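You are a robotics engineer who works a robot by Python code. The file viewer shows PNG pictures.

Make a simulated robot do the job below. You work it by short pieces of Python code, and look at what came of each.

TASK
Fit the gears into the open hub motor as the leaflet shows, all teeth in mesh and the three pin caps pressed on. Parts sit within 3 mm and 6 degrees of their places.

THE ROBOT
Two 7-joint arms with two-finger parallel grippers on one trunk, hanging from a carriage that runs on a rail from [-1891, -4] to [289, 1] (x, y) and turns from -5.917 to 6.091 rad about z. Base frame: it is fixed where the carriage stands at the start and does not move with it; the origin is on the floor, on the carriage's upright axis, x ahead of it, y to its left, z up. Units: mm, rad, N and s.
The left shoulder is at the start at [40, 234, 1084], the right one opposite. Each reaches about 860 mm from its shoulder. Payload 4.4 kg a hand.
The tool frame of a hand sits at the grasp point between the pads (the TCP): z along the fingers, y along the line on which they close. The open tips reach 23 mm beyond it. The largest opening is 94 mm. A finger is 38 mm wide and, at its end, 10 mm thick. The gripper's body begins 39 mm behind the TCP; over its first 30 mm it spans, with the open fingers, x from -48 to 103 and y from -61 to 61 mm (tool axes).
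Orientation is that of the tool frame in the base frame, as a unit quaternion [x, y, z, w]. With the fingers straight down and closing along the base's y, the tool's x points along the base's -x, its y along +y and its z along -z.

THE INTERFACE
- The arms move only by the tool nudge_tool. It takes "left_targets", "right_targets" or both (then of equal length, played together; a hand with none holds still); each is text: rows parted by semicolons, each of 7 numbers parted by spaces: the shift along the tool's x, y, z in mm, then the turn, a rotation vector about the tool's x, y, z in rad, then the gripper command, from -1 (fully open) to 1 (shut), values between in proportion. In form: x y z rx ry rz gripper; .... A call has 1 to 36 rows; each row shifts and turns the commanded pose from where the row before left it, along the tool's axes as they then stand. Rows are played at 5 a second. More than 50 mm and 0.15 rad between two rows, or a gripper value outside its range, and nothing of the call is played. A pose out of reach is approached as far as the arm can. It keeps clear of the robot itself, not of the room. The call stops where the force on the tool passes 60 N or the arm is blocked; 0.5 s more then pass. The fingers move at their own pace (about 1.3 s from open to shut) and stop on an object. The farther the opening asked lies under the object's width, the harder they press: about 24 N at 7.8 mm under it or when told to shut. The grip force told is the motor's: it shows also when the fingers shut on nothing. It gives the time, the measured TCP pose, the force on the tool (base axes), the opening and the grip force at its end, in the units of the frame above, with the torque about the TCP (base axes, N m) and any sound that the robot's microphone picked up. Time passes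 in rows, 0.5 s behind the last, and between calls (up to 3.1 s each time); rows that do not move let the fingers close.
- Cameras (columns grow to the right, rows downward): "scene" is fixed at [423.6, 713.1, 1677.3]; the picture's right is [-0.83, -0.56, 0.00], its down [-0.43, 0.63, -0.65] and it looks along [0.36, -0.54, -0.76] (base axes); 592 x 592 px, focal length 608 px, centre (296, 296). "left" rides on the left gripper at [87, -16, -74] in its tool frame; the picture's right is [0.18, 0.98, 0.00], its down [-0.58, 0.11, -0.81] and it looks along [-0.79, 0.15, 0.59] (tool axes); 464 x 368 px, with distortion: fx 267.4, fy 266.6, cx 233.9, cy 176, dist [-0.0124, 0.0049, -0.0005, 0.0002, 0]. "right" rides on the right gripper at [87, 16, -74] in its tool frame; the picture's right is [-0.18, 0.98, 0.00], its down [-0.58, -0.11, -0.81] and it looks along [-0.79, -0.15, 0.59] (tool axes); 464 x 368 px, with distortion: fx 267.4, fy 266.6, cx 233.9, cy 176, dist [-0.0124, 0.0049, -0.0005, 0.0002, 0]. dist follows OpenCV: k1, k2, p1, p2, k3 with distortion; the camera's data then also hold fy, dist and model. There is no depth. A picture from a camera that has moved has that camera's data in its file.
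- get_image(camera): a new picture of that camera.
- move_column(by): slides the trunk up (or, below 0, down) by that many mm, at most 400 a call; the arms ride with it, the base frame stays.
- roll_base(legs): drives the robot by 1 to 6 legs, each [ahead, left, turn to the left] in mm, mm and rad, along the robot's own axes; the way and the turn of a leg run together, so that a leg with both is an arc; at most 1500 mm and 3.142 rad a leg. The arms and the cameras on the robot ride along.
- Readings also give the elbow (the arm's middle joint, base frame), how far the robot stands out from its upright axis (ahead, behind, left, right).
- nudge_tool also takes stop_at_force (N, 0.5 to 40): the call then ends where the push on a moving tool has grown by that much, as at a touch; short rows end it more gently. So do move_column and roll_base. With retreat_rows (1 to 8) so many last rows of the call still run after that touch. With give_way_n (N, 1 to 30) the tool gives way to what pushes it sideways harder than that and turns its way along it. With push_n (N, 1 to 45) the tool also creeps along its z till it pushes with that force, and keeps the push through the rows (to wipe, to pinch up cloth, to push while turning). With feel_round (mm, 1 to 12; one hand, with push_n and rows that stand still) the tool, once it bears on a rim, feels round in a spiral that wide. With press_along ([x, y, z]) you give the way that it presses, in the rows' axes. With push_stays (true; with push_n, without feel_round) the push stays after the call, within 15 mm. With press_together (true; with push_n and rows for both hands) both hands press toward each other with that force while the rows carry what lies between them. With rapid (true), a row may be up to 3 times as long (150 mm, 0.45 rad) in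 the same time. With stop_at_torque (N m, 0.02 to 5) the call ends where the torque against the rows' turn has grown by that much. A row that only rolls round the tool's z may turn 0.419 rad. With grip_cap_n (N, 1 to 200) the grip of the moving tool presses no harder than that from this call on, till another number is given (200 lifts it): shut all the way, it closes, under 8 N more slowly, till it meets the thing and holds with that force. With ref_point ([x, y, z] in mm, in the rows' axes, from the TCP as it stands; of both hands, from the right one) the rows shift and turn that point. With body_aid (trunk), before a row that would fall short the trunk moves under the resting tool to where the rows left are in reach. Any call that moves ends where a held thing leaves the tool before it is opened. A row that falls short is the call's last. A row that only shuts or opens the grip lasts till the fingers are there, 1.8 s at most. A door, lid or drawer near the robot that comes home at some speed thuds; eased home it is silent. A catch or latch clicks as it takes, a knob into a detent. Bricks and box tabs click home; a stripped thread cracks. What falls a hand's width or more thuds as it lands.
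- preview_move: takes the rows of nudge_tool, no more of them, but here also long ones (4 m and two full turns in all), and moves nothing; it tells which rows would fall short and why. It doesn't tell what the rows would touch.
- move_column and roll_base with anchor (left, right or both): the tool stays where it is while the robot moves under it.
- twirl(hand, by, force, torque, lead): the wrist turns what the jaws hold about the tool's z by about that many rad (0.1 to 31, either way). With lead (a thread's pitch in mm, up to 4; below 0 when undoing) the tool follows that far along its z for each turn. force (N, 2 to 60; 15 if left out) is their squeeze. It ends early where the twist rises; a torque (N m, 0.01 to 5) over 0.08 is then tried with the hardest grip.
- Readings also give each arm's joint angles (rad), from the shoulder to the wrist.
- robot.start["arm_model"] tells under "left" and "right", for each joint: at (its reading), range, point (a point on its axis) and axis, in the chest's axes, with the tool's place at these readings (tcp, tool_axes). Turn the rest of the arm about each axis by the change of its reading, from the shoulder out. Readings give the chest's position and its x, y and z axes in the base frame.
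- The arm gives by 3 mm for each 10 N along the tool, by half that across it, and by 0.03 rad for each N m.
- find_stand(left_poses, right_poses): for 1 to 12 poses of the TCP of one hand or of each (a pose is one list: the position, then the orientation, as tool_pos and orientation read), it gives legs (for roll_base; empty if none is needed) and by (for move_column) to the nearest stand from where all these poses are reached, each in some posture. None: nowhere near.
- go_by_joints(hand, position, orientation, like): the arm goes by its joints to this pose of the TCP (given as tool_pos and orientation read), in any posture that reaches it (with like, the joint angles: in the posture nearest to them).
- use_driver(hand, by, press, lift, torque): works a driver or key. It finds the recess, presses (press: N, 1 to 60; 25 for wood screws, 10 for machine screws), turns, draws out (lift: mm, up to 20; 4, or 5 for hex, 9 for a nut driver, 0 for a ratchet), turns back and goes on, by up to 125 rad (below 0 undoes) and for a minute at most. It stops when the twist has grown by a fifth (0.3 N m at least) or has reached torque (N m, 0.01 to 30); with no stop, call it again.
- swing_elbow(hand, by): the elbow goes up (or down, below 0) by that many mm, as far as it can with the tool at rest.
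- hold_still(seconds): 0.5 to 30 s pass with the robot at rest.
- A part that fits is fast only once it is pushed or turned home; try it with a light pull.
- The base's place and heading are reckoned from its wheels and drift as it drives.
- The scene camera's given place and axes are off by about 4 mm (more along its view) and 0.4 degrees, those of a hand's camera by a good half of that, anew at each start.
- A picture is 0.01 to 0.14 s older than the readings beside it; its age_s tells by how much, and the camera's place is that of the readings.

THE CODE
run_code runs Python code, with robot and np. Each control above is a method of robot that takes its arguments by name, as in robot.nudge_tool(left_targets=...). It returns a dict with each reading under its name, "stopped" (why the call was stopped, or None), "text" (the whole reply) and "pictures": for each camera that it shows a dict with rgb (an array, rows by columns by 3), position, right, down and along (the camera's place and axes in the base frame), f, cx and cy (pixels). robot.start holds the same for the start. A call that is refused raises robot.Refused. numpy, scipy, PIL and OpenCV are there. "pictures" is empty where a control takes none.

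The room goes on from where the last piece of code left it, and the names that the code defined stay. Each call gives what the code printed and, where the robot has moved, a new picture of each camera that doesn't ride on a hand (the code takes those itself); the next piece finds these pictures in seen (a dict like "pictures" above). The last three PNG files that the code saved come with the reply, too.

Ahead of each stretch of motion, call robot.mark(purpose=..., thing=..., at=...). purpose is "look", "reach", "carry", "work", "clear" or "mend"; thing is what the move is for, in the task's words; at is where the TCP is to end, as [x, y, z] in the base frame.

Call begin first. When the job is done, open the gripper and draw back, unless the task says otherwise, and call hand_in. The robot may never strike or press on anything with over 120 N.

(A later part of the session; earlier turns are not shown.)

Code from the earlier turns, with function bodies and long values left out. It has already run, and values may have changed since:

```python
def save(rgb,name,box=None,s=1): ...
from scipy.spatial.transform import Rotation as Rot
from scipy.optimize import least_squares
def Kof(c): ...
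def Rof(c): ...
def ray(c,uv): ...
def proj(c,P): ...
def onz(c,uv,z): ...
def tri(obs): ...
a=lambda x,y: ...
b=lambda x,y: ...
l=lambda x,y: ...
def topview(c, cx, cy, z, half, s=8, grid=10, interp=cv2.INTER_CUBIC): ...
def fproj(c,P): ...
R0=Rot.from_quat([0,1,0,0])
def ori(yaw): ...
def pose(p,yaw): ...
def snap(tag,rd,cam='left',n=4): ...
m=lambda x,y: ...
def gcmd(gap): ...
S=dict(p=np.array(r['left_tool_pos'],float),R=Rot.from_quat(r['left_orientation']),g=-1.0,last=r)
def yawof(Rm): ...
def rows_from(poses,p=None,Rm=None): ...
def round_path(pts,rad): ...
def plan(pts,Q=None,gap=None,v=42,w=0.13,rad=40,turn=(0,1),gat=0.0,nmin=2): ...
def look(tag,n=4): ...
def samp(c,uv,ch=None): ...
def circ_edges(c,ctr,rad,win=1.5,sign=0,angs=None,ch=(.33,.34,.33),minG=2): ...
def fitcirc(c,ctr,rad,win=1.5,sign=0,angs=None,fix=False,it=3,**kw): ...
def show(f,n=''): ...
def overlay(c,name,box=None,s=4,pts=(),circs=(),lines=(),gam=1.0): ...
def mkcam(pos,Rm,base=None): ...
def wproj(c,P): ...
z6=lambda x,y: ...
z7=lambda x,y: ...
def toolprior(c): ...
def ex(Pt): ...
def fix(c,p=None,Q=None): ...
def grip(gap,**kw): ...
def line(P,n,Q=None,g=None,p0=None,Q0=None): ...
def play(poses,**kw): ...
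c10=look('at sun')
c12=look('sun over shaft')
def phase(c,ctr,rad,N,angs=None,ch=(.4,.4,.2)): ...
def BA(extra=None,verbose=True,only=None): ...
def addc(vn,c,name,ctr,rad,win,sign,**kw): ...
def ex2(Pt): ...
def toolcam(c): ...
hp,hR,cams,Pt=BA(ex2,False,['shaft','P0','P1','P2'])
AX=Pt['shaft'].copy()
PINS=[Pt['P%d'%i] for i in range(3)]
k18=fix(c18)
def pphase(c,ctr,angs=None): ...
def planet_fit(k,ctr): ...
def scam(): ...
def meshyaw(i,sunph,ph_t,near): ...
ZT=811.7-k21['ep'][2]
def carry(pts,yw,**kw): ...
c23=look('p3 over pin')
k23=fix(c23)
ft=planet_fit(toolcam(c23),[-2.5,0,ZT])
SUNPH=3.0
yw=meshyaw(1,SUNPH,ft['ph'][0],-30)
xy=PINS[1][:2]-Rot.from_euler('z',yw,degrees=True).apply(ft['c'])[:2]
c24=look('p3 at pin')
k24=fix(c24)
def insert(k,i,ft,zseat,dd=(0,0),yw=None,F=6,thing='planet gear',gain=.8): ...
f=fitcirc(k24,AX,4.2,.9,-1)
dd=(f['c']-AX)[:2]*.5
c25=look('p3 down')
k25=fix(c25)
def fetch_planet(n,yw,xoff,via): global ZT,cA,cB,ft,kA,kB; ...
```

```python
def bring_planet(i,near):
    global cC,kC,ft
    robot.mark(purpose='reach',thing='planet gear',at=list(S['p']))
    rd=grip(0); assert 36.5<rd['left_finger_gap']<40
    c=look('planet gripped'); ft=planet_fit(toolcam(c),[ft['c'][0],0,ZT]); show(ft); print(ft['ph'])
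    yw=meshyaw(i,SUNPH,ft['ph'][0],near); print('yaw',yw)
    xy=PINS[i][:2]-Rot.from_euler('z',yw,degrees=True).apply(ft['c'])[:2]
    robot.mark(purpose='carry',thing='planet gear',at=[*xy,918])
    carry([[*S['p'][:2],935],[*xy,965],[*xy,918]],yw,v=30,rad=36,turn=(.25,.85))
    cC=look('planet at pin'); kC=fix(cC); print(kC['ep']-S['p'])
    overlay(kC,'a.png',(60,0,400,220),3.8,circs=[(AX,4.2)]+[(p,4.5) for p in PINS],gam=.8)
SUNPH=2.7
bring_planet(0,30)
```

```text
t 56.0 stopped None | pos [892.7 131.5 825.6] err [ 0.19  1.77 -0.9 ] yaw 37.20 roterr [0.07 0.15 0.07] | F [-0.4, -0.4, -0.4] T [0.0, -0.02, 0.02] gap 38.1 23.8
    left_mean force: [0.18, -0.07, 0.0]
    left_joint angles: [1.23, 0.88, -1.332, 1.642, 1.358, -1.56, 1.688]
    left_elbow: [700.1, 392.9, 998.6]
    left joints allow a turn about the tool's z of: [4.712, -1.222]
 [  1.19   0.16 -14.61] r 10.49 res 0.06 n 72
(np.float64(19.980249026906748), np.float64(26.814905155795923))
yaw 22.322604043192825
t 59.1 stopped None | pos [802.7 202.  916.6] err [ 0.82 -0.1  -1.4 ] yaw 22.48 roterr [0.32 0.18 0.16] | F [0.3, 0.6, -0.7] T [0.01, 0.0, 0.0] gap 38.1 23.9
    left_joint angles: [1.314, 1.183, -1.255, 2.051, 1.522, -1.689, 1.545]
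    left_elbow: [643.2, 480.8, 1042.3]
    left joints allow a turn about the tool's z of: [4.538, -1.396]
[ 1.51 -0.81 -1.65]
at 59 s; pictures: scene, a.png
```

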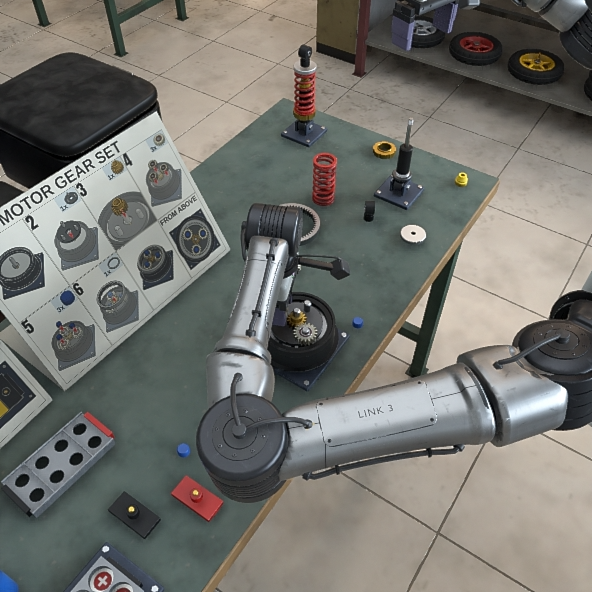

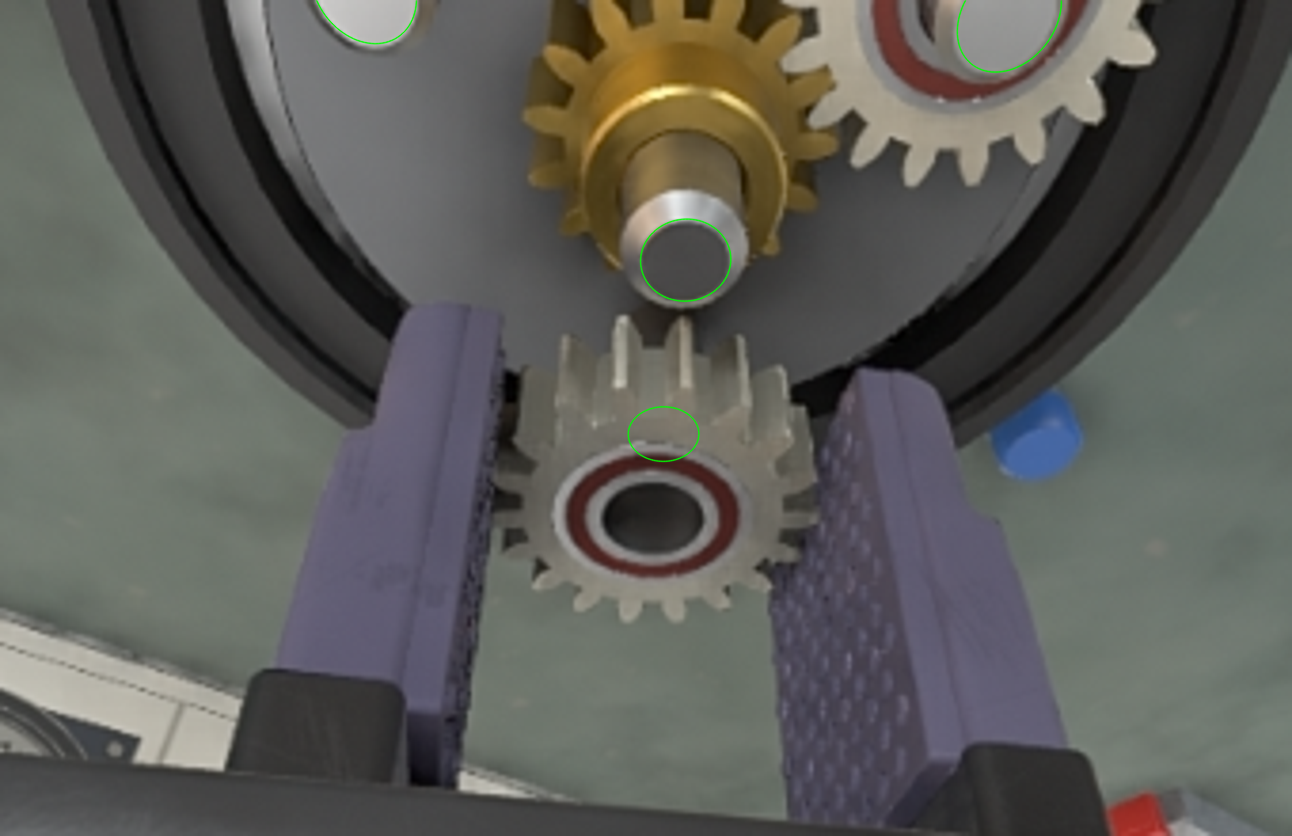

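```python
f=fitcirc(kC,AX,4.2,.7,1); show(f); dd=(f['c']-AX)[:2]*.7
sp=phase(kC,[*(AX[:2]+dd),879.4],[14,15,16],15,np.arange(200,320,.5),ch=(1,0,-1)); print(sp); assert abs(sp[0]-2.7)<2
SUNPH=(sp[0]+2.7)/2
ft=planet_fit(toolcam(cC),ft['c']); show(ft); print(ft['ph'])
yw=meshyaw(0,SUNPH,19.95,25); print(yw)
insert(kC,0,ft,894.2,dd,yw=yw)
c26=look('p2 down'); k26=fix(c26); print(k26['ep'])
overlay(k26,'a.png',(60,0,400,240),3.8,circs=[(AX,4.2)]+[(p,4.5) for p in PINS],gam=.8)
```

```text
[774.31 186.26 901.48] r 4.11 res 0.05 n 72
(np.float64(3.4157696426687707), np.float64(13.750500359997856))
 [  1.2    0.14 -14.61] r 10.49 res 0.05 n 72
(np.float64(19.838630532971433), np.float64(11.501215489516214))
22.054615718987577
offset [-1.34  0.69]
t 62.1 stopped stopped in row 12 (left hand): the force on the tool changed by as much as was asked; the commanded pose now lies on the row's line, as far along as the tool got | pos [801.2 202.7 894.6] err [0.4  0.05 3.4 ] yaw 22.01 roterr [-0.09 -0.13 -0.04] | F [1.0, -0.6, 0.7] T [-0.02, 0.01, 0.03] gap 38.1 23.8
    left_joint angles: [1.267, 1.194, -1.267, 2.058, 1.482, -1.637, 1.531]
    left_elbow: [639.2, 486.1, 1035.7]
    left joints allow a turn about the tool's z of: [4.538, -1.396]
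    stopped in row 12 (left hand): the force on the tool changed by as much as was asked; the commanded pose now lies on the row's line, as far along as the tool got
    cmd now [800.8  202.65 894.6 ]
[800.74 202.39 894.3 ]
at 62 s; pictures: scene, a.png
```

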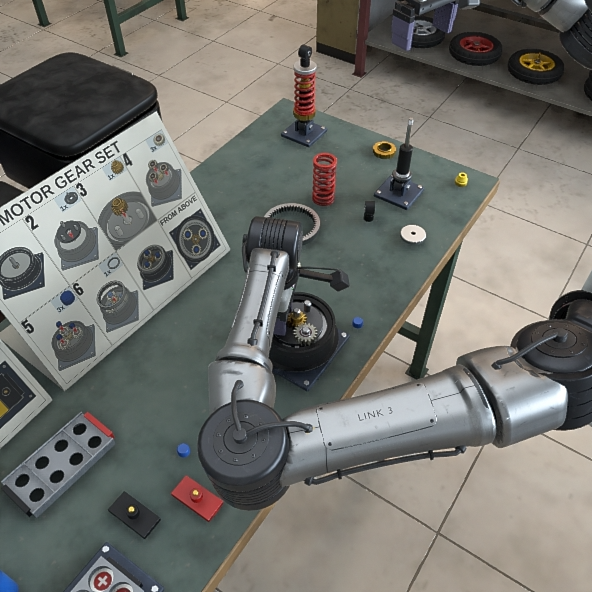

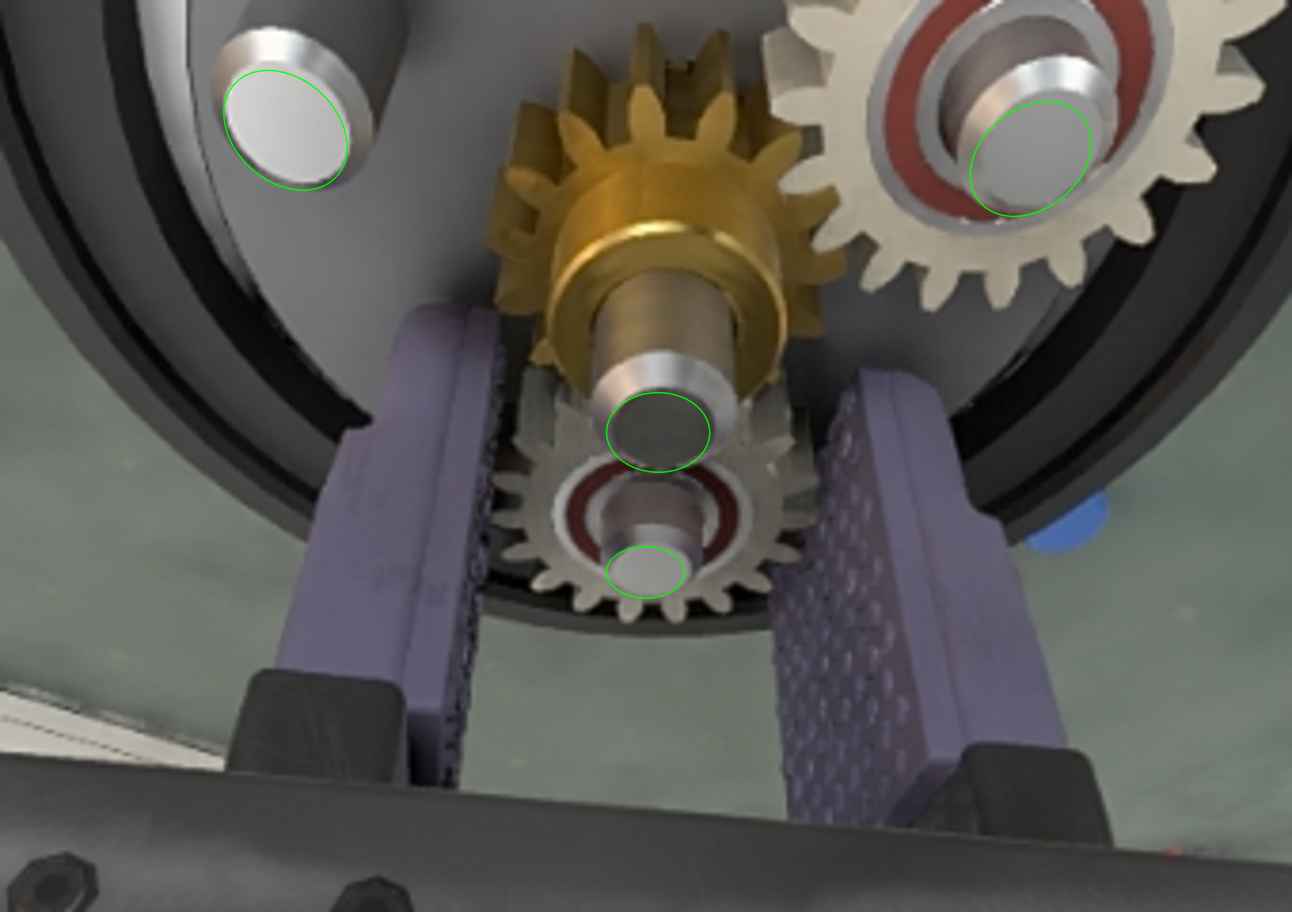

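```python
print(robot.preview_move(left_targets=rows_from([(S['p']+[0,0,60],S['R'],0),(np.array([889,37,870]),ori(50.5),0),(np.array([889,37,826]),ori(50.5),0),(np.array([889,37,935]),ori(50.5),0),(np.array([775,155,950]),ori(84),0),(np.array([775,155,894]),ori(84),0)]))['text'])
fetch_planet('p1',50.5,2.5,np.array([-8,14]))
```

```text
every row is in reach
t 63.2 stopped None | pos [800.3 202.  893.9] err [-0.5  -0.65 -0.7 ] yaw 22.01 roterr [-0.09 -0.13 -0.04] | F [-0.2, -2.9, 1.8] T [0.02, 0.01, -0.01] gap 42.7 0.1
    left_mean force: [0.1, -2.29, 0.97]
    left_joint angles: [1.269, 1.194, -1.267, 2.058, 1.482, -1.637, 1.531]
    left_elbow: [640.4, 487.8, 1038.6]
    left joints allow a turn about the tool's z of: [4.538, -1.396]
t 65.9 stopped None | pos [892.   38.  868.4] err [ 1.   -0.94 -1.6 ] yaw 50.41 roterr [-0.2   0.16 -0.09] | F [0.1, -0.3, 0.2] T [0.01, -0.04, 0.03] gap 52.1 0.0
    left_joint angles: [1.309, 0.677, -1.302, 1.576, 1.37, -1.669, 2.044]
    left_elbow: [736.3, 326.0, 1005.3]
    left joints allow a turn about the tool's z of: [5.061, -0.873]
[ 1.38 -1.23 -2.03]
 [887.99  38.02 811.7 ] r 11.10 res 0.14 n 70
(np.float64(8.51818336579749), np.float64(43.68665995479606))
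t 67.2 stopped None | pos [890.9  39.  826.7] err [ 0.05 -0.39  0.2 ] yaw 48.41 roterr [-0.2   0.16 -0.1 ] | F [0.1, 0.7, -1.1] T [0.02, 0.05, 0.01] gap 52.1 0.0
    left_joint angles: [1.257, 0.677, -1.342, 1.557, 1.33, -1.595, 1.998]
    left_elbow: [731.3, 325.4, 987.6]
    left joints allow a turn about the tool's z of: [4.887, -1.047]
[890.97  38.43 826.94]
 [ -2.43   1.84 -14.87] r 11.45 res 0.18 n 71
(np.float64(0.7069931504375844), np.float64(34.944303366757374))
at 67 s; pictures: scene, a.png
```

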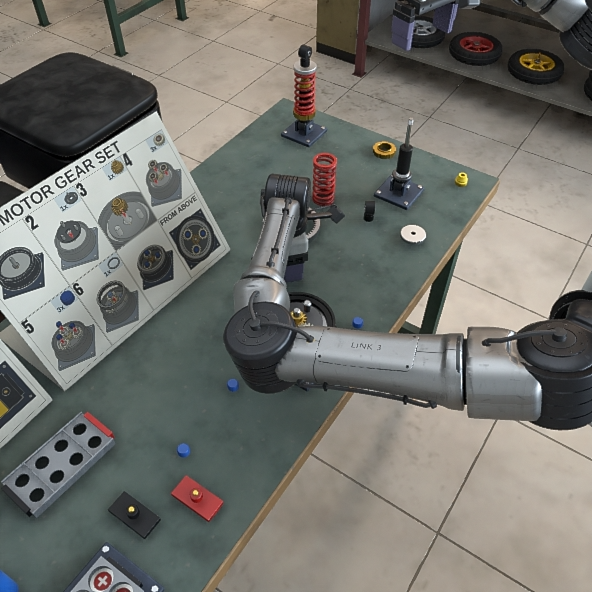

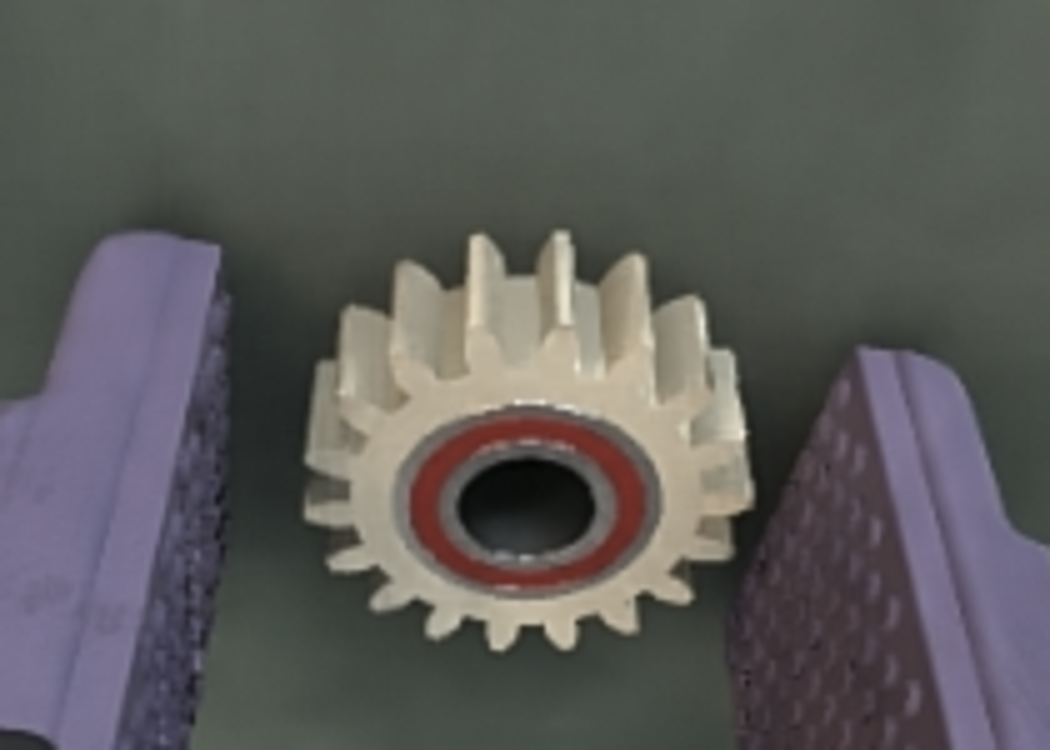

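```python
def planet_fit(k,ctr):
    f=fitcirc(k,ctr,10.5,1.5,-1,ch=(1,-1.3,.3)); az=np.degrees(np.arctan2(*(f['c']-k['position'])[[1,0]]))
    f['ph']=pphase(k,f['c'],np.arange(az-60,az+60,.5)); return f
show(planet_fit(toolcam(cB),ft['c'])); show(planet_fit(toolcam(c26),[1.2,.14,-14.61]))
ZT=-14.75
bring_planet(2,85)
```

```text
[ -1.96   1.26 -14.87] r 10.55 res 0.05 n 72
 [  1.28   0.17 -14.61] r 10.35 res 0.07 n 56
t 68.9 stopped None | pos [890.7  39.  827.8] err [-0.15 -0.39  1.3 ] yaw 48.41 roterr [-0.2   0.16 -0.1 ] | F [-0.4, 0.2, 0.2] T [0.0, 0.01, -0.02] gap 38.3 24.3
    left_mean force: [-0.15, -0.22, -0.1]
    left_joint angles: [1.257, 0.675, -1.342, 1.557, 1.33, -1.595, 1.998]
    left_elbow: [732.8, 324.0, 988.5]
    left joints allow a turn about the tool's z of: [4.887, -1.047]
 [ -2.75   0.18 -14.75] r 10.45 res 0.05 n 72
(np.float64(2.1511051160468675), np.float64(30.421516787100693))
yaw 81.82218855145223
t 72.3 stopped None | pos [775.3 156.  918.6] err [0.09 0.28 0.6 ] yaw 81.97 roterr [-0.25 -0.06  0.15] | F [-0.2, -0.3, 0.3] T [-0.01, 0.02, 0.02] gap 38.3 24.2
    left_joint angles: [1.279, 1.093, -1.203, 2.135, 1.518, -1.73, 2.744]
    left_elbow: [665.1, 462.0, 1030.6]
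    left joints allow a turn about the tool's z of: [5.76, -0.175]
[ 0.04 -0.15  0.43]
at 72 s; pictures: scene, a.png
```

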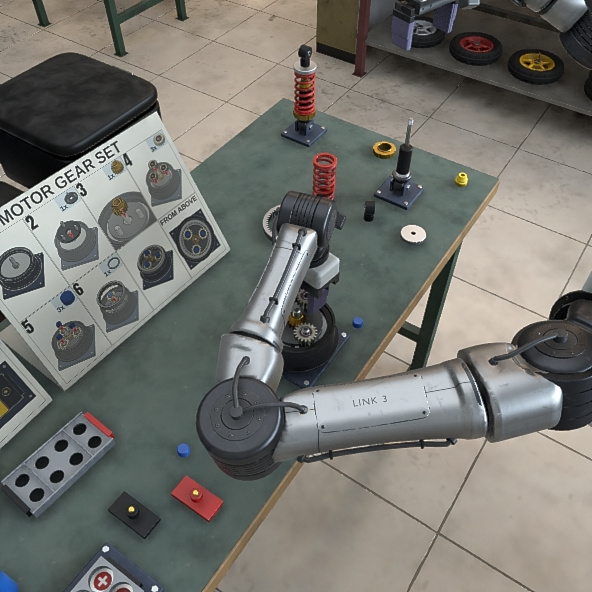

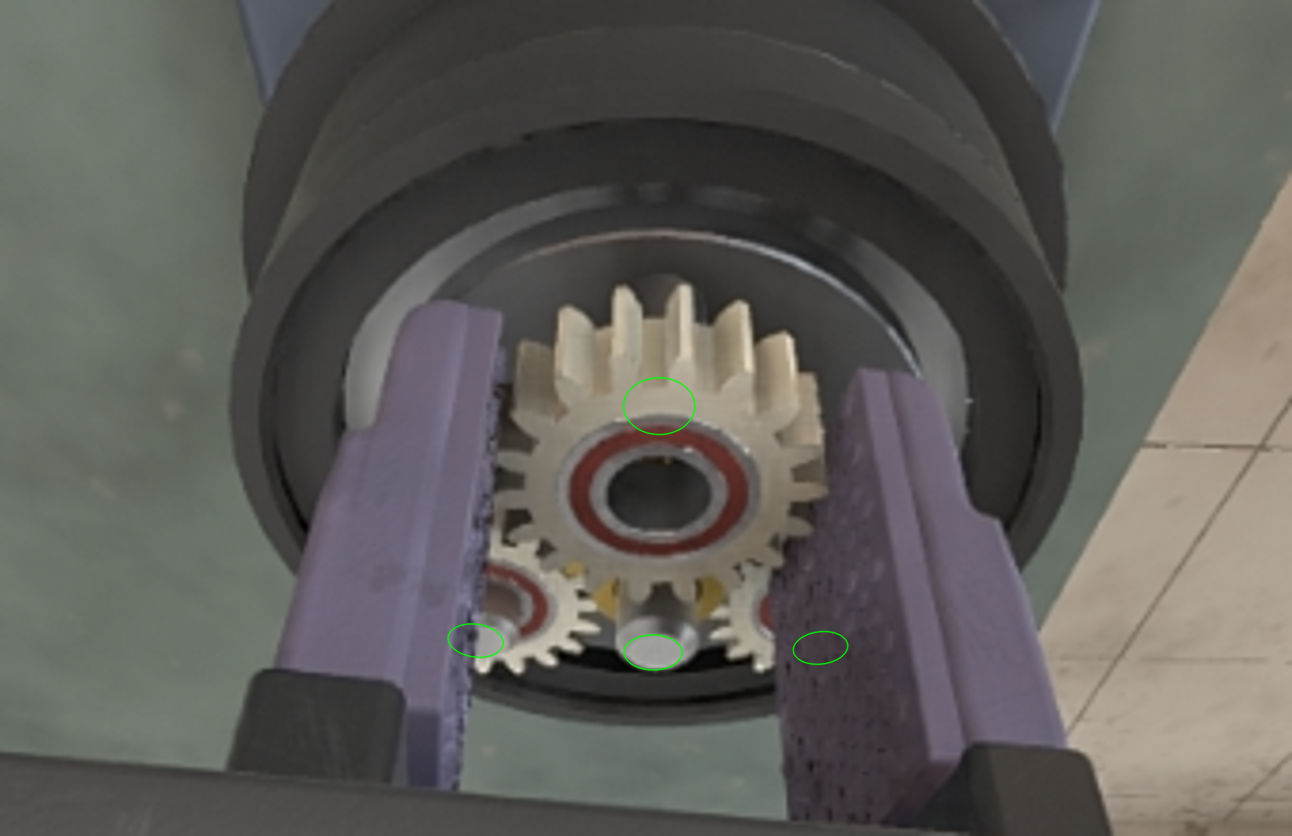

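```python
f=fitcirc(kC,AX,4.2,.8,-1); show(f); dd=(f['c']-AX)[:2]*.6
ft=planet_fit(toolcam(cC),ft['c']); show(ft); print(ft['ph'])
yw=meshyaw(2,SUNPH,ft['ph'][0],83); print(yw); assert abs(yw-82)<3
insert(kC,2,ft,894.3,dd,yw=yw)
c27=look('p1 down'); k27=fix(c27); print(k27['ep'])
overlay(k27,'a.png',(60,0,400,240),3.8,circs=[(AX,4.2)]+[(p,4.5) for p in PINS],gam=.8)
ks=scam(); fc=fitcirc(ks,onz(ks,a(789,655),809.4),9.3,2.5,-1,ch=(-1,0,1),angs=np.arange(180,400,5)); show(fc,'cap1')
save(np.hstack([overlay(cams['c10'],None,(65,135,120,185),10),overlay(k24,None,(35,28,90,78),10)]),'b.png')
```

```text
[773.61 186.21 901.48] r 4.27 res 0.09 n 70
 [ -2.77   0.2  -14.75] r 10.41 res 0.05 n 72
(np.float64(1.4364960064224228), np.float64(6.3942431199596275))
82.53679766107668
offset [-0.37  0.24]
t 74.0 stopped stopped in row 6 (left hand): the force on the tool changed by as much as was asked; the commanded pose now lies on the row's line, as far along as the tool got | pos [773.9 155.7 911.8] err [-1.02 -0.21 20.5 ] yaw 82.46 roterr [-0.16  0.01 -0.08] | F [-0.3, -0.3, -0.4] T [-0.03, 0.0, -0.02] gap 38.3 24.2
    left_joint angles: [1.264, 1.096, -1.206, 2.136, 1.503, -1.716, 2.749]
    left_elbow: [660.2, 460.0, 1025.7]
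    left joints allow a turn about the tool's z of: [5.76, -0.175]
    stopped in row 6 (left hand): the force on the tool changed by as much as was asked; the commanded pose now lies on the row's line, as far along as the tool got
    cmd now [774.92 155.91 911.8 ]
[774.44 155.73 911.77]
cap1 [708.21  82.5  809.4 ] r 9.35 res 0.09 n 44
at 74 s; pictures: scene, a.png, b.png
```

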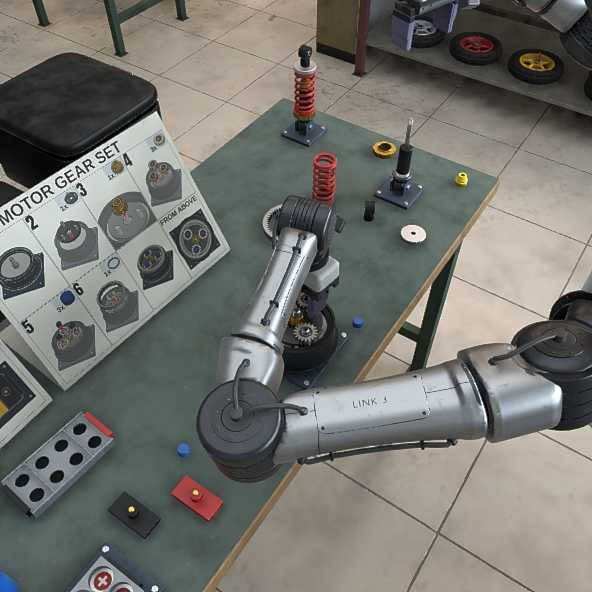

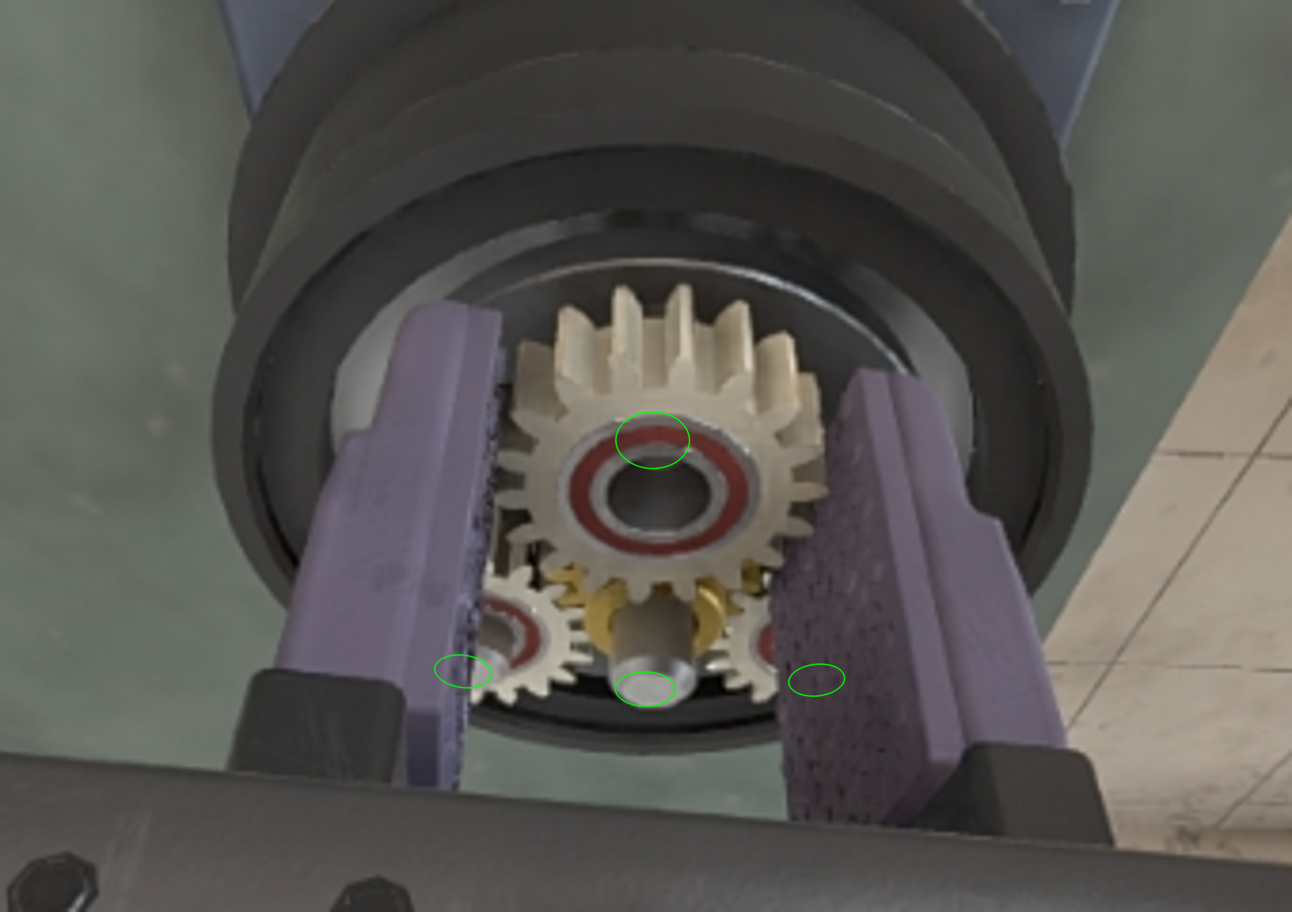

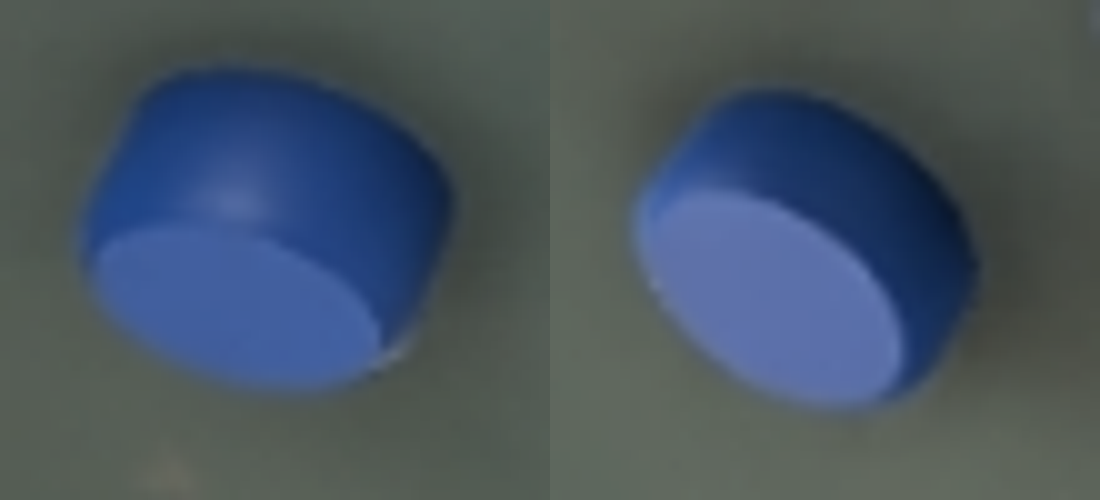

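```python
f=fitcirc(k27,AX,4.2,.8,-1); show(f); dd=(f['c']-AX)[:2]*.8
e=(PINS[2][:2]+dd)-(k27['ep']+(k27['eR']*R0.inv()).apply(ft['c']+[0,0,-12]))[:2]; print('offset',e)
p1_=S['p']+[*e,-.6]
robot.mark(purpose='carry',thing='planet gear',at=[*p1_[:2],894.3])
play(line(p1_,1)+line([*p1_[:2],891],9,p0=p1_),stop_at_force=9)
c28=look('p1 down'); k28=fix(c28); print(k28['ep'])
overlay(k28,'a.png',(60,0,400,240),3.8,circs=[(AX,4.2)]+[(p,4.5) for p in PINS],gam=.8)
```

```text
[773.07 186.74 901.48] r 4.25 res 0.09 n 70
offset [-0.1   0.48]
t 76.7 stopped stopped in row 10 (left hand): the force on the tool changed by as much as was asked; the commanded pose now lies on the row's line, as far along as the tool got | pos [774.6 157.6 895. ] err [-0.22  1.21  4.  ] yaw 82.46 roterr [-0.32  0.02 -0.08] | F [0.1, -0.4, 0.3] T [-0.02, 0.03, 0.0] gap 38.3 23.5
    left_joint angles: [1.23, 1.098, -1.22, 2.133, 1.468, -1.686, 2.742]
    left_elbow: [662.6, 461.7, 1020.6]
    left joints allow a turn about the tool's z of: [5.76, -0.175]
    stopped in row 10 (left hand): the force on the tool changed by as much as was asked; the commanded pose now lies on the row's line, as far along as the tool got
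    cmd now [774.82 156.39 895.  ]
[774.98 156.54 894.91]
at 77 s; pictures: scene, a.png
```

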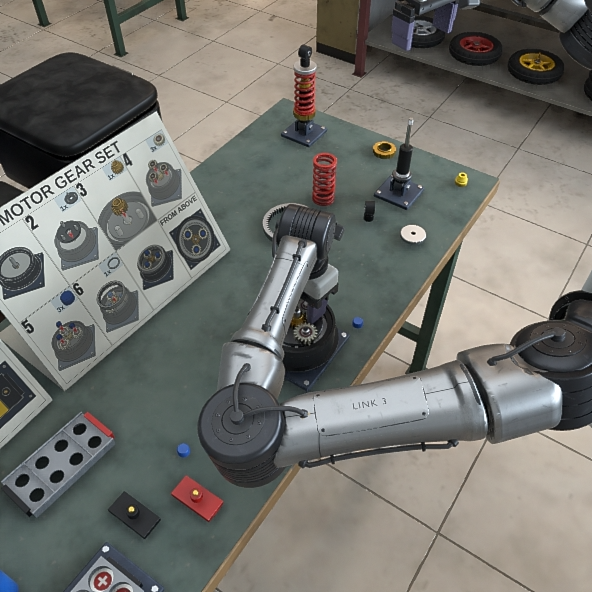

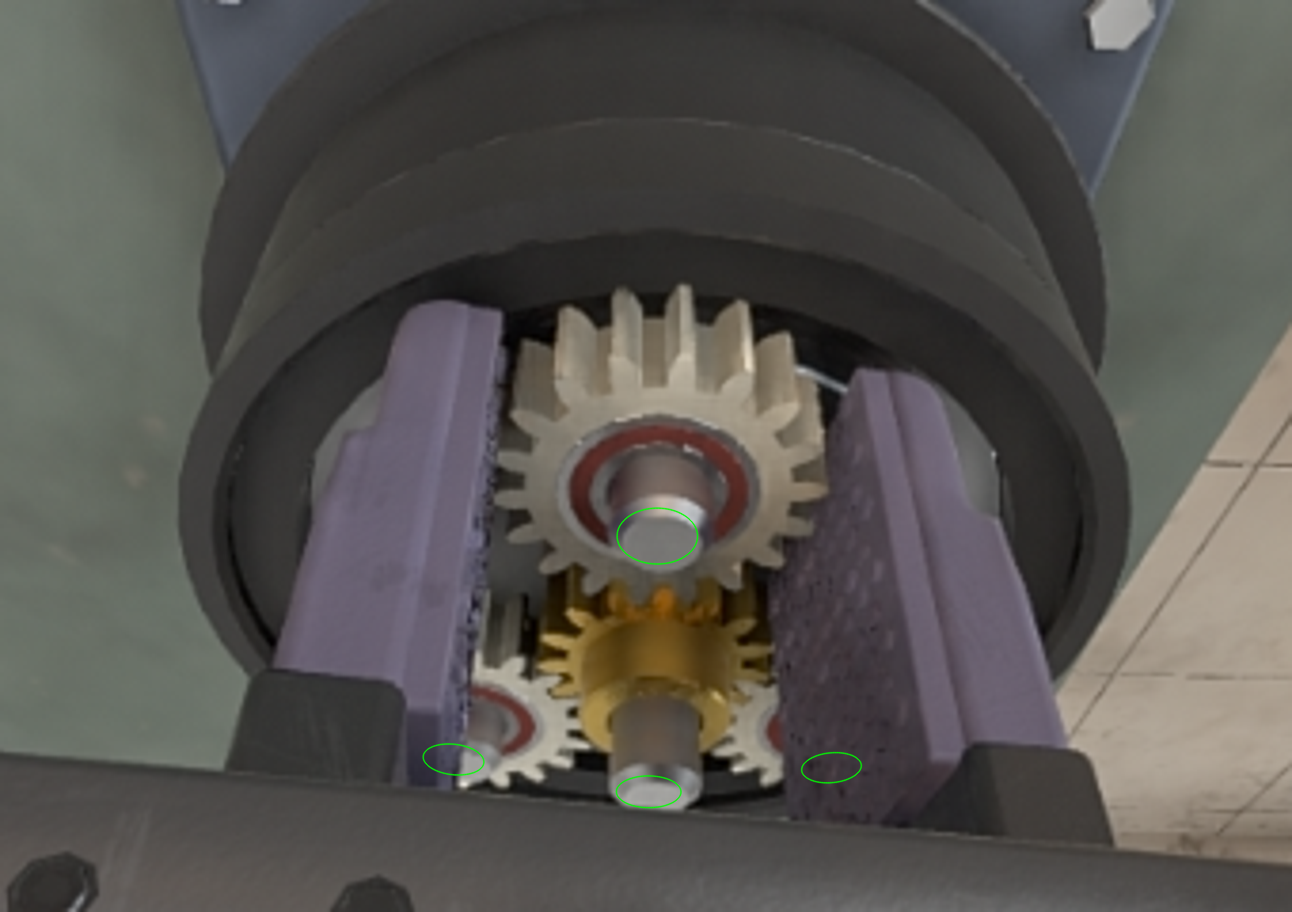

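```python
def cap_fit(k,ctr,zb=None):
    t=fitcirc(k,ctr,8.3,1.3,-1,ch=(.3,.3,.4))
    if zb is not None:
        az=np.degrees(np.arctan2(*(k['position']-t['c'])[[1,0]]))
        t['b']=fitcirc(k,[*t['c'][:2],zb],9.5,1.5,-1,ch=(-.5,-.5,1),angs=np.arange(az-80,az+81,4))
    return t
for k,uv in ((fix(c10),(88.8,166)),(k24,(57.6,57.7)),(fix(c12),(188.2,73.7))):
    for z in (809.7,810.7,811.7):
        t=cap_fit(k,onz(k,uv,z),799.7); print(z,t['c'],'%.2f'%t['r'],t['b']['c'],'%.2f'%t['b']['r'])
robot.mark(purpose='clear',thing='planet gear',at=[*S['p'][:2],940])
grip(43)
yw=66; xy=np.array([708.2,82.5])-ori(yw).apply([-2,0,0])[:2]
robot.mark(purpose='reach',thing='pin cap',at=[*xy,868])
pl=plan([[*S['p'][:2],950],[*(xy+[3,3]),935],[*xy,868]],yw,gap=32,v=30,rad=28,turn=(.15,.8),gat=.2)
print(robot.preview_move(left_targets=rows_from(pl))['text'])
play(pl)
cA=look('over cap1'); kA=fix(cA); print(kA['ep']-S['p'])
overlay(kA,'a.png',(60,0,400,240),3.8,circs=[([708.2,82.5,809.7],8.3)],gam=.8)
```

```text
809.7 [817.04 315.88 809.7 ] 8.19 [815.25 316.57 799.7 ] 9.26
810.7 [815.62 316.52 810.7 ] 8.11 [815.24 316.58 799.7 ] 9.25
811.7 [814.2  317.16 811.7 ] 8.03 [815.25 316.57 799.7 ] 9.25
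809.7 [708.67  82.12 809.7 ] 8.12 [708.55  82.9  799.7 ] 9.44
810.7 [708.45  83.   810.7 ] 8.08 [708.55  82.89 799.7 ] 9.45
811.7 [708.22  83.88 811.7 ] 8.03 [708.55  82.89 799.7 ] 9.45
809.7 [816.18 316.78 809.7 ] 8.15 [815.26 316.75 799.7 ] 9.17
810.7 [815.5  316.85 810.7 ] 8.11 [815.26 316.75 799.7 ] 9.17
811.7 [814.82 316.92 811.7 ] 8.07 [815.26 316.75 799.7 ] 9.17
t 77.6 stopped None | pos [775.1 158.1 894.9] err [ 0.28  1.71 -0.1 ] yaw 82.46 roterr [-0.32  0.02 -0.08] | F [0.0, 0.5, 0.1] T [0.02, -0.03, -0.01] gap 43.2 0.0
    left_mean force: [-0.22, -0.01, 0.41]
    left_joint angles: [1.23, 1.098, -1.218, 2.131, 1.468, -1.686, 2.74]
    left_elbow: [657.6, 461.3, 1019.3]
    left joints allow a turn about the tool's z of: [5.76, -0.175]
every row is in reach
t 79.9 stopped None | pos [707.6  81.6 865.5] err [ 0.21  0.93 -2.5 ] yaw 66.33 roterr [ 0.22 -0.13  0.33] | F [0.2, 0.3, 0.4] T [0.03, -0.01, -0.01] gap 32.3 0.0
    left_joint angles: [1.18, 0.908, -1.3, 2.276, 1.36, -1.695, 2.78]
    left_elbow: [693.2, 404.9, 995.8]
    left joints allow a turn about the tool's z of: [5.76, -0.175]
[ 0.64  0.41 -2.06]
at 80 s; pictures: scene, a.png
```

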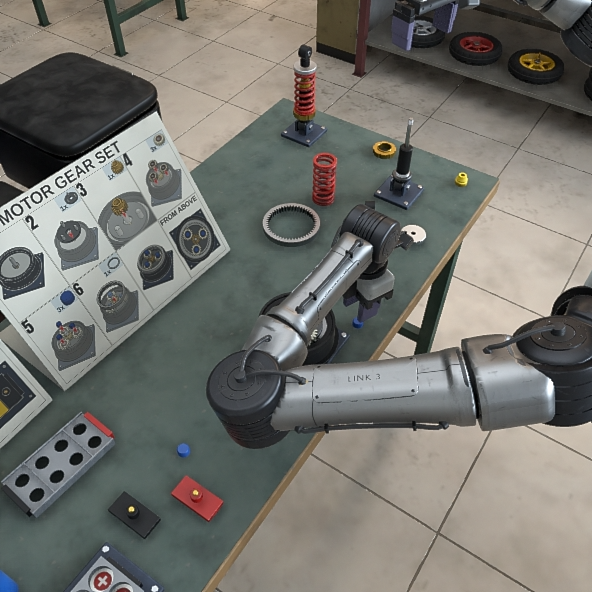

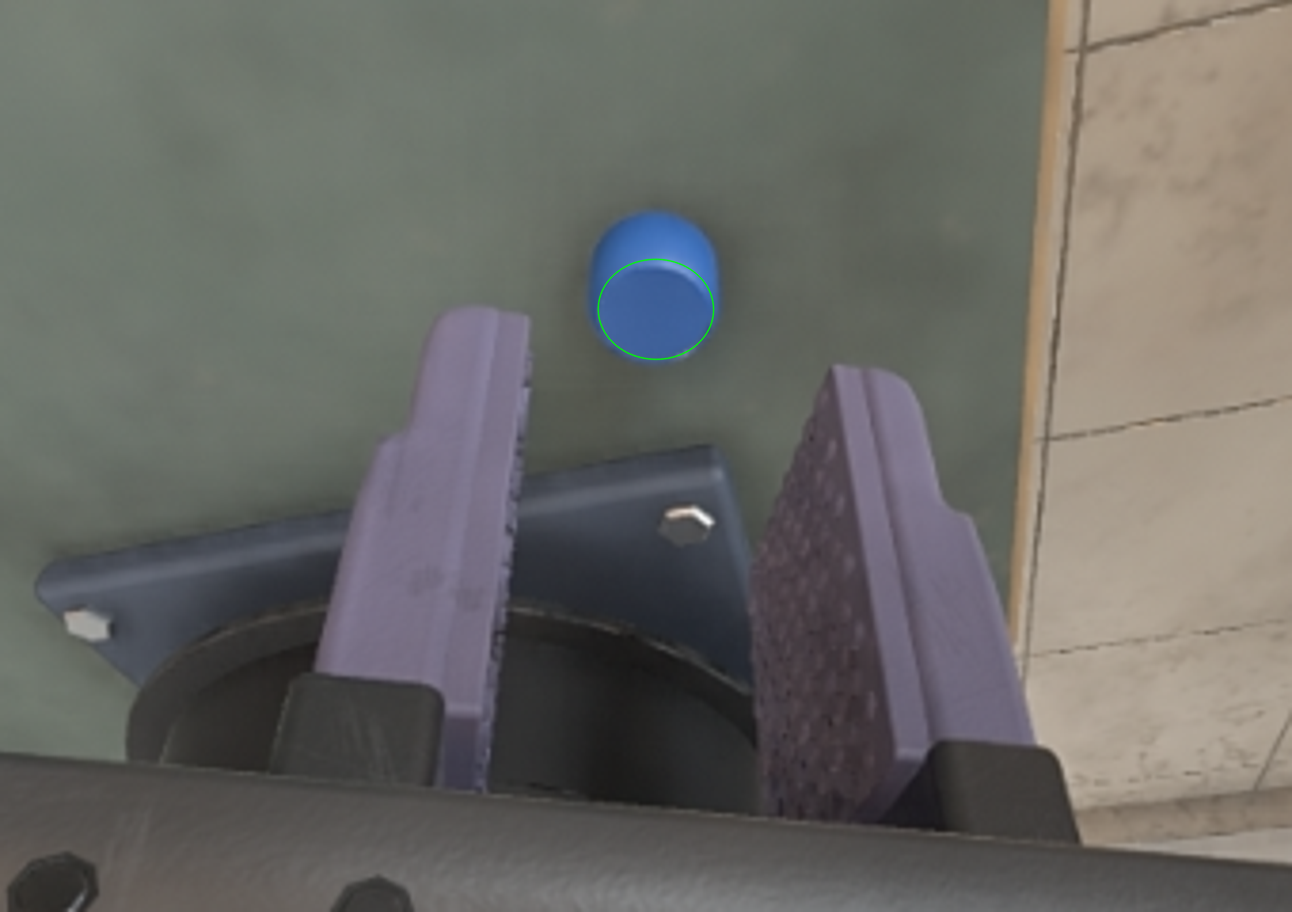

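```python
print('plate corner',onz(kA,(60+712/3.8,447/3.8),799.7))
def cap_sil(k,ctr):
    # silhouette: near bottom edge and far top edge; ctr is the top centre
    ctr=np.array(ctr,float)
    for it in range(3):
        az=np.degrees(np.arctan2(*(k['position']-ctr)[[1,0]])); ch=(-1,.2,.8)
        u1=circ_edges(k,ctr-[0,0,11],9.3,1.6,-1,np.arange(az-70,az+71,4),ch); u2=circ_edges(k,ctr-[0,0,1.1],9.3,1.6,-1,np.arange(az+110,az+251,4),ch)
        P=np.r_[onz(k,u1,ctr[2]-11),onz(k,u2,ctr[2]-1.1)][:,:2]
        s=least_squares(lambda x:np.linalg.norm(P-x[:2],axis=1)-x[2],[*ctr[:2],9.3],loss='cauchy',f_scale=.2); ctr[:2]=s.x[:2]
    return dict(c=ctr,r=s.x[2],uv=np.r_[u1,u2],res=float(np.median(abs(s.fun))),n=len(P))
def down_cap(ctr,yw,xoff):
    global cB,kB,ft,ZT
    f=cap_sil(kA,[*ctr,810.7]); show(f); assert np.linalg.norm(f['c'][:2]-ctr)<2.5
    xy=f['c'][:2]-ori(yw).apply([xoff,0,0])[:2]
    robot.mark(purpose='reach',thing='pin cap',at=[*xy,824.5])
    p1_=np.r_[xy,831]
    play(line(p1_,8,yw,g=gcmd(28))+line([*xy,824.7],3,p0=p1_,Q0=ori(yw),g=gcmd(28)),stop_at_force=5)
    cB=look('at cap'); kB=fix(cB); print(kB['ep']); ZT=810.7-(2*kB['ep'][2]+824.4)/3
    ft=cap_sil(toolcam(cB),[-xoff,0,ZT]); show(ft)
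    overlay(cB,'a.png',(170,60,300,170),7,pts=[ft['uv']])
down_cap(np.array([708.4,82.9]),66,-2)
```

```text
plate corner [706.61 118.49 799.7 ]
 [708.48  82.17 810.7 ] r 9.08 res 0.05 n 72
t 82.4 stopped None | pos [707.4  81.4 823.7] err [-0.27  1.05 -1.  ] yaw 66.17 roterr [0.23 0.28 0.17] | F [1.0, -1.0, 0.0] T [-0.01, 0.0, 0.0] gap 27.8 0.0
    left_joint angles: [1.1, 0.906, -1.342, 2.243, 1.257, -1.634, 2.752]
    left_elbow: [686.6, 407.1, 974.0]
    left joints allow a turn about the tool's z of: [5.76, -0.175]
[707.95  81.25 823.1 ]
 [  2.04   0.22 -12.83] r 9.30 res 0.10 n 72
at 82 s; pictures: scene, a.png
```

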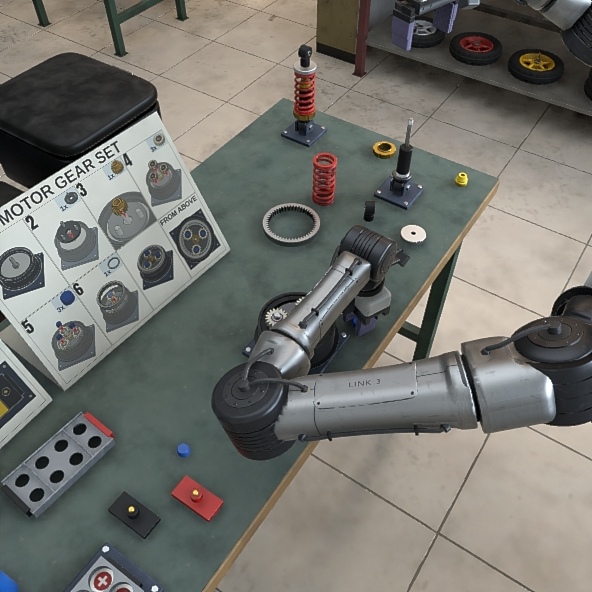

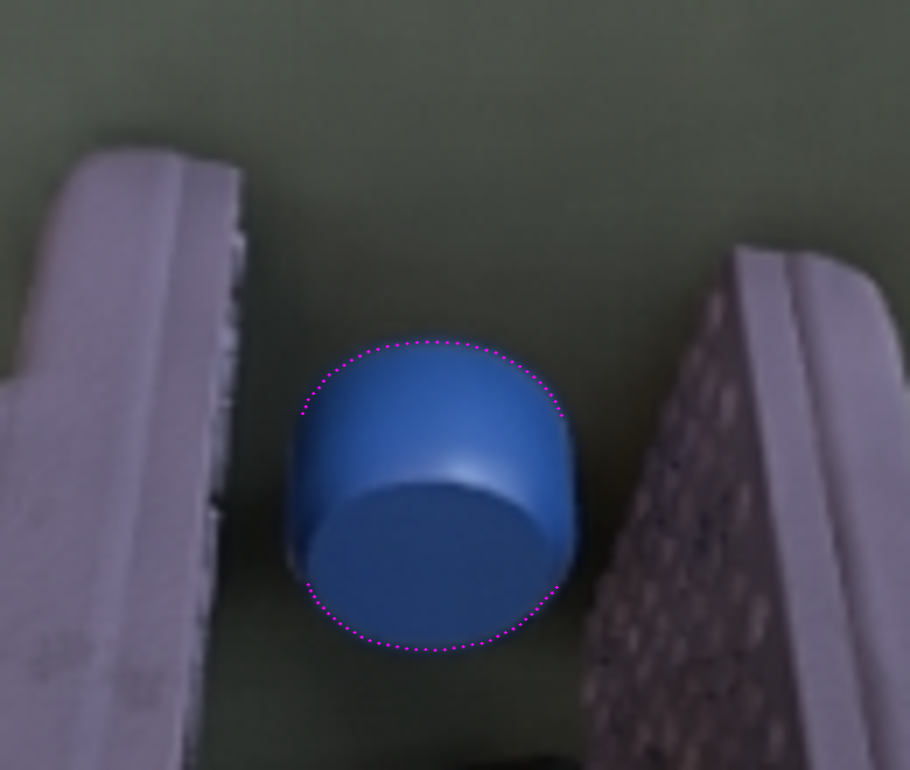

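```python
def bring_cap(i,yw,via=None):
    global cC,kC,ft
    robot.mark(purpose='reach',thing='pin cap',at=list(S['p']))
    rd=grip(0); assert 15<rd['left_finger_gap']<20
    c=look('cap gripped'); ft=cap_sil(toolcam(c),[ft['c'][0],0,ZT]); show(ft)
    xy=PINS[i][:2]-Rot.from_euler('z',yw,degrees=True).apply(ft['c'])[:2]
    robot.mark(purpose='carry',thing='pin cap',at=[*xy,916])
    carry((via or [[*S['p'][:2],935]])+[[*xy,958],[*xy,916.5]],yw,v=32,rad=36,turn=(.25,.85))
    cC=look('cap at pin'); kC=fix(cC); print(kC['ep']-S['p'])
    overlay(kC,'a.png',(60,0,400,240),3.8,circs=[(AX,4.2)]+[(p,4.5) for p in PINS]+[(p-[0,0,8],10.5) for p in PINS],gam=.8)
S['p']+=[0,.4,-.6]
bring_cap(2,80)
```

```text
t 83.2 stopped None | pos [707.4  81.3 823.7] err [-0.27  0.55 -0.4 ] yaw 66.17 roterr [0.19 0.12 0.17] | F [0.6, -0.5, 0.8] T [0.02, 0.01, 0.01] gap 18.2 24.3
    left_mean force: [-0.06, -0.27, -0.02]
    left_joint angles: [1.1, 0.904, -1.342, 2.243, 1.257, -1.634, 2.752]
    left_elbow: [686.6, 407.1, 974.0]
    left joints allow a turn about the tool's z of: [5.76, -0.175]
 [  2.31   0.09 -12.83] r 9.32 res 0.09 n 72
t 85.9 stopped None | pos [775.  151.  916.4] err [ 0.66  0.26 -0.1 ] yaw 80.02 roterr [0.03 0.32 0.02] | F [0.2, 0.3, 0.4] T [0.01, 0.0, 0.0] gap 18.2 23.4
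    left_joint angles: [1.244, 1.073, -1.192, 2.129, 1.491, -1.73, 2.717]
    left_elbow: [667.0, 456.4, 1029.5]
    left joints allow a turn about the tool's z of: [5.585, -0.175]
[ 1.51  0.02 -0.54]
at 86 s; pictures: scene, a.png
```

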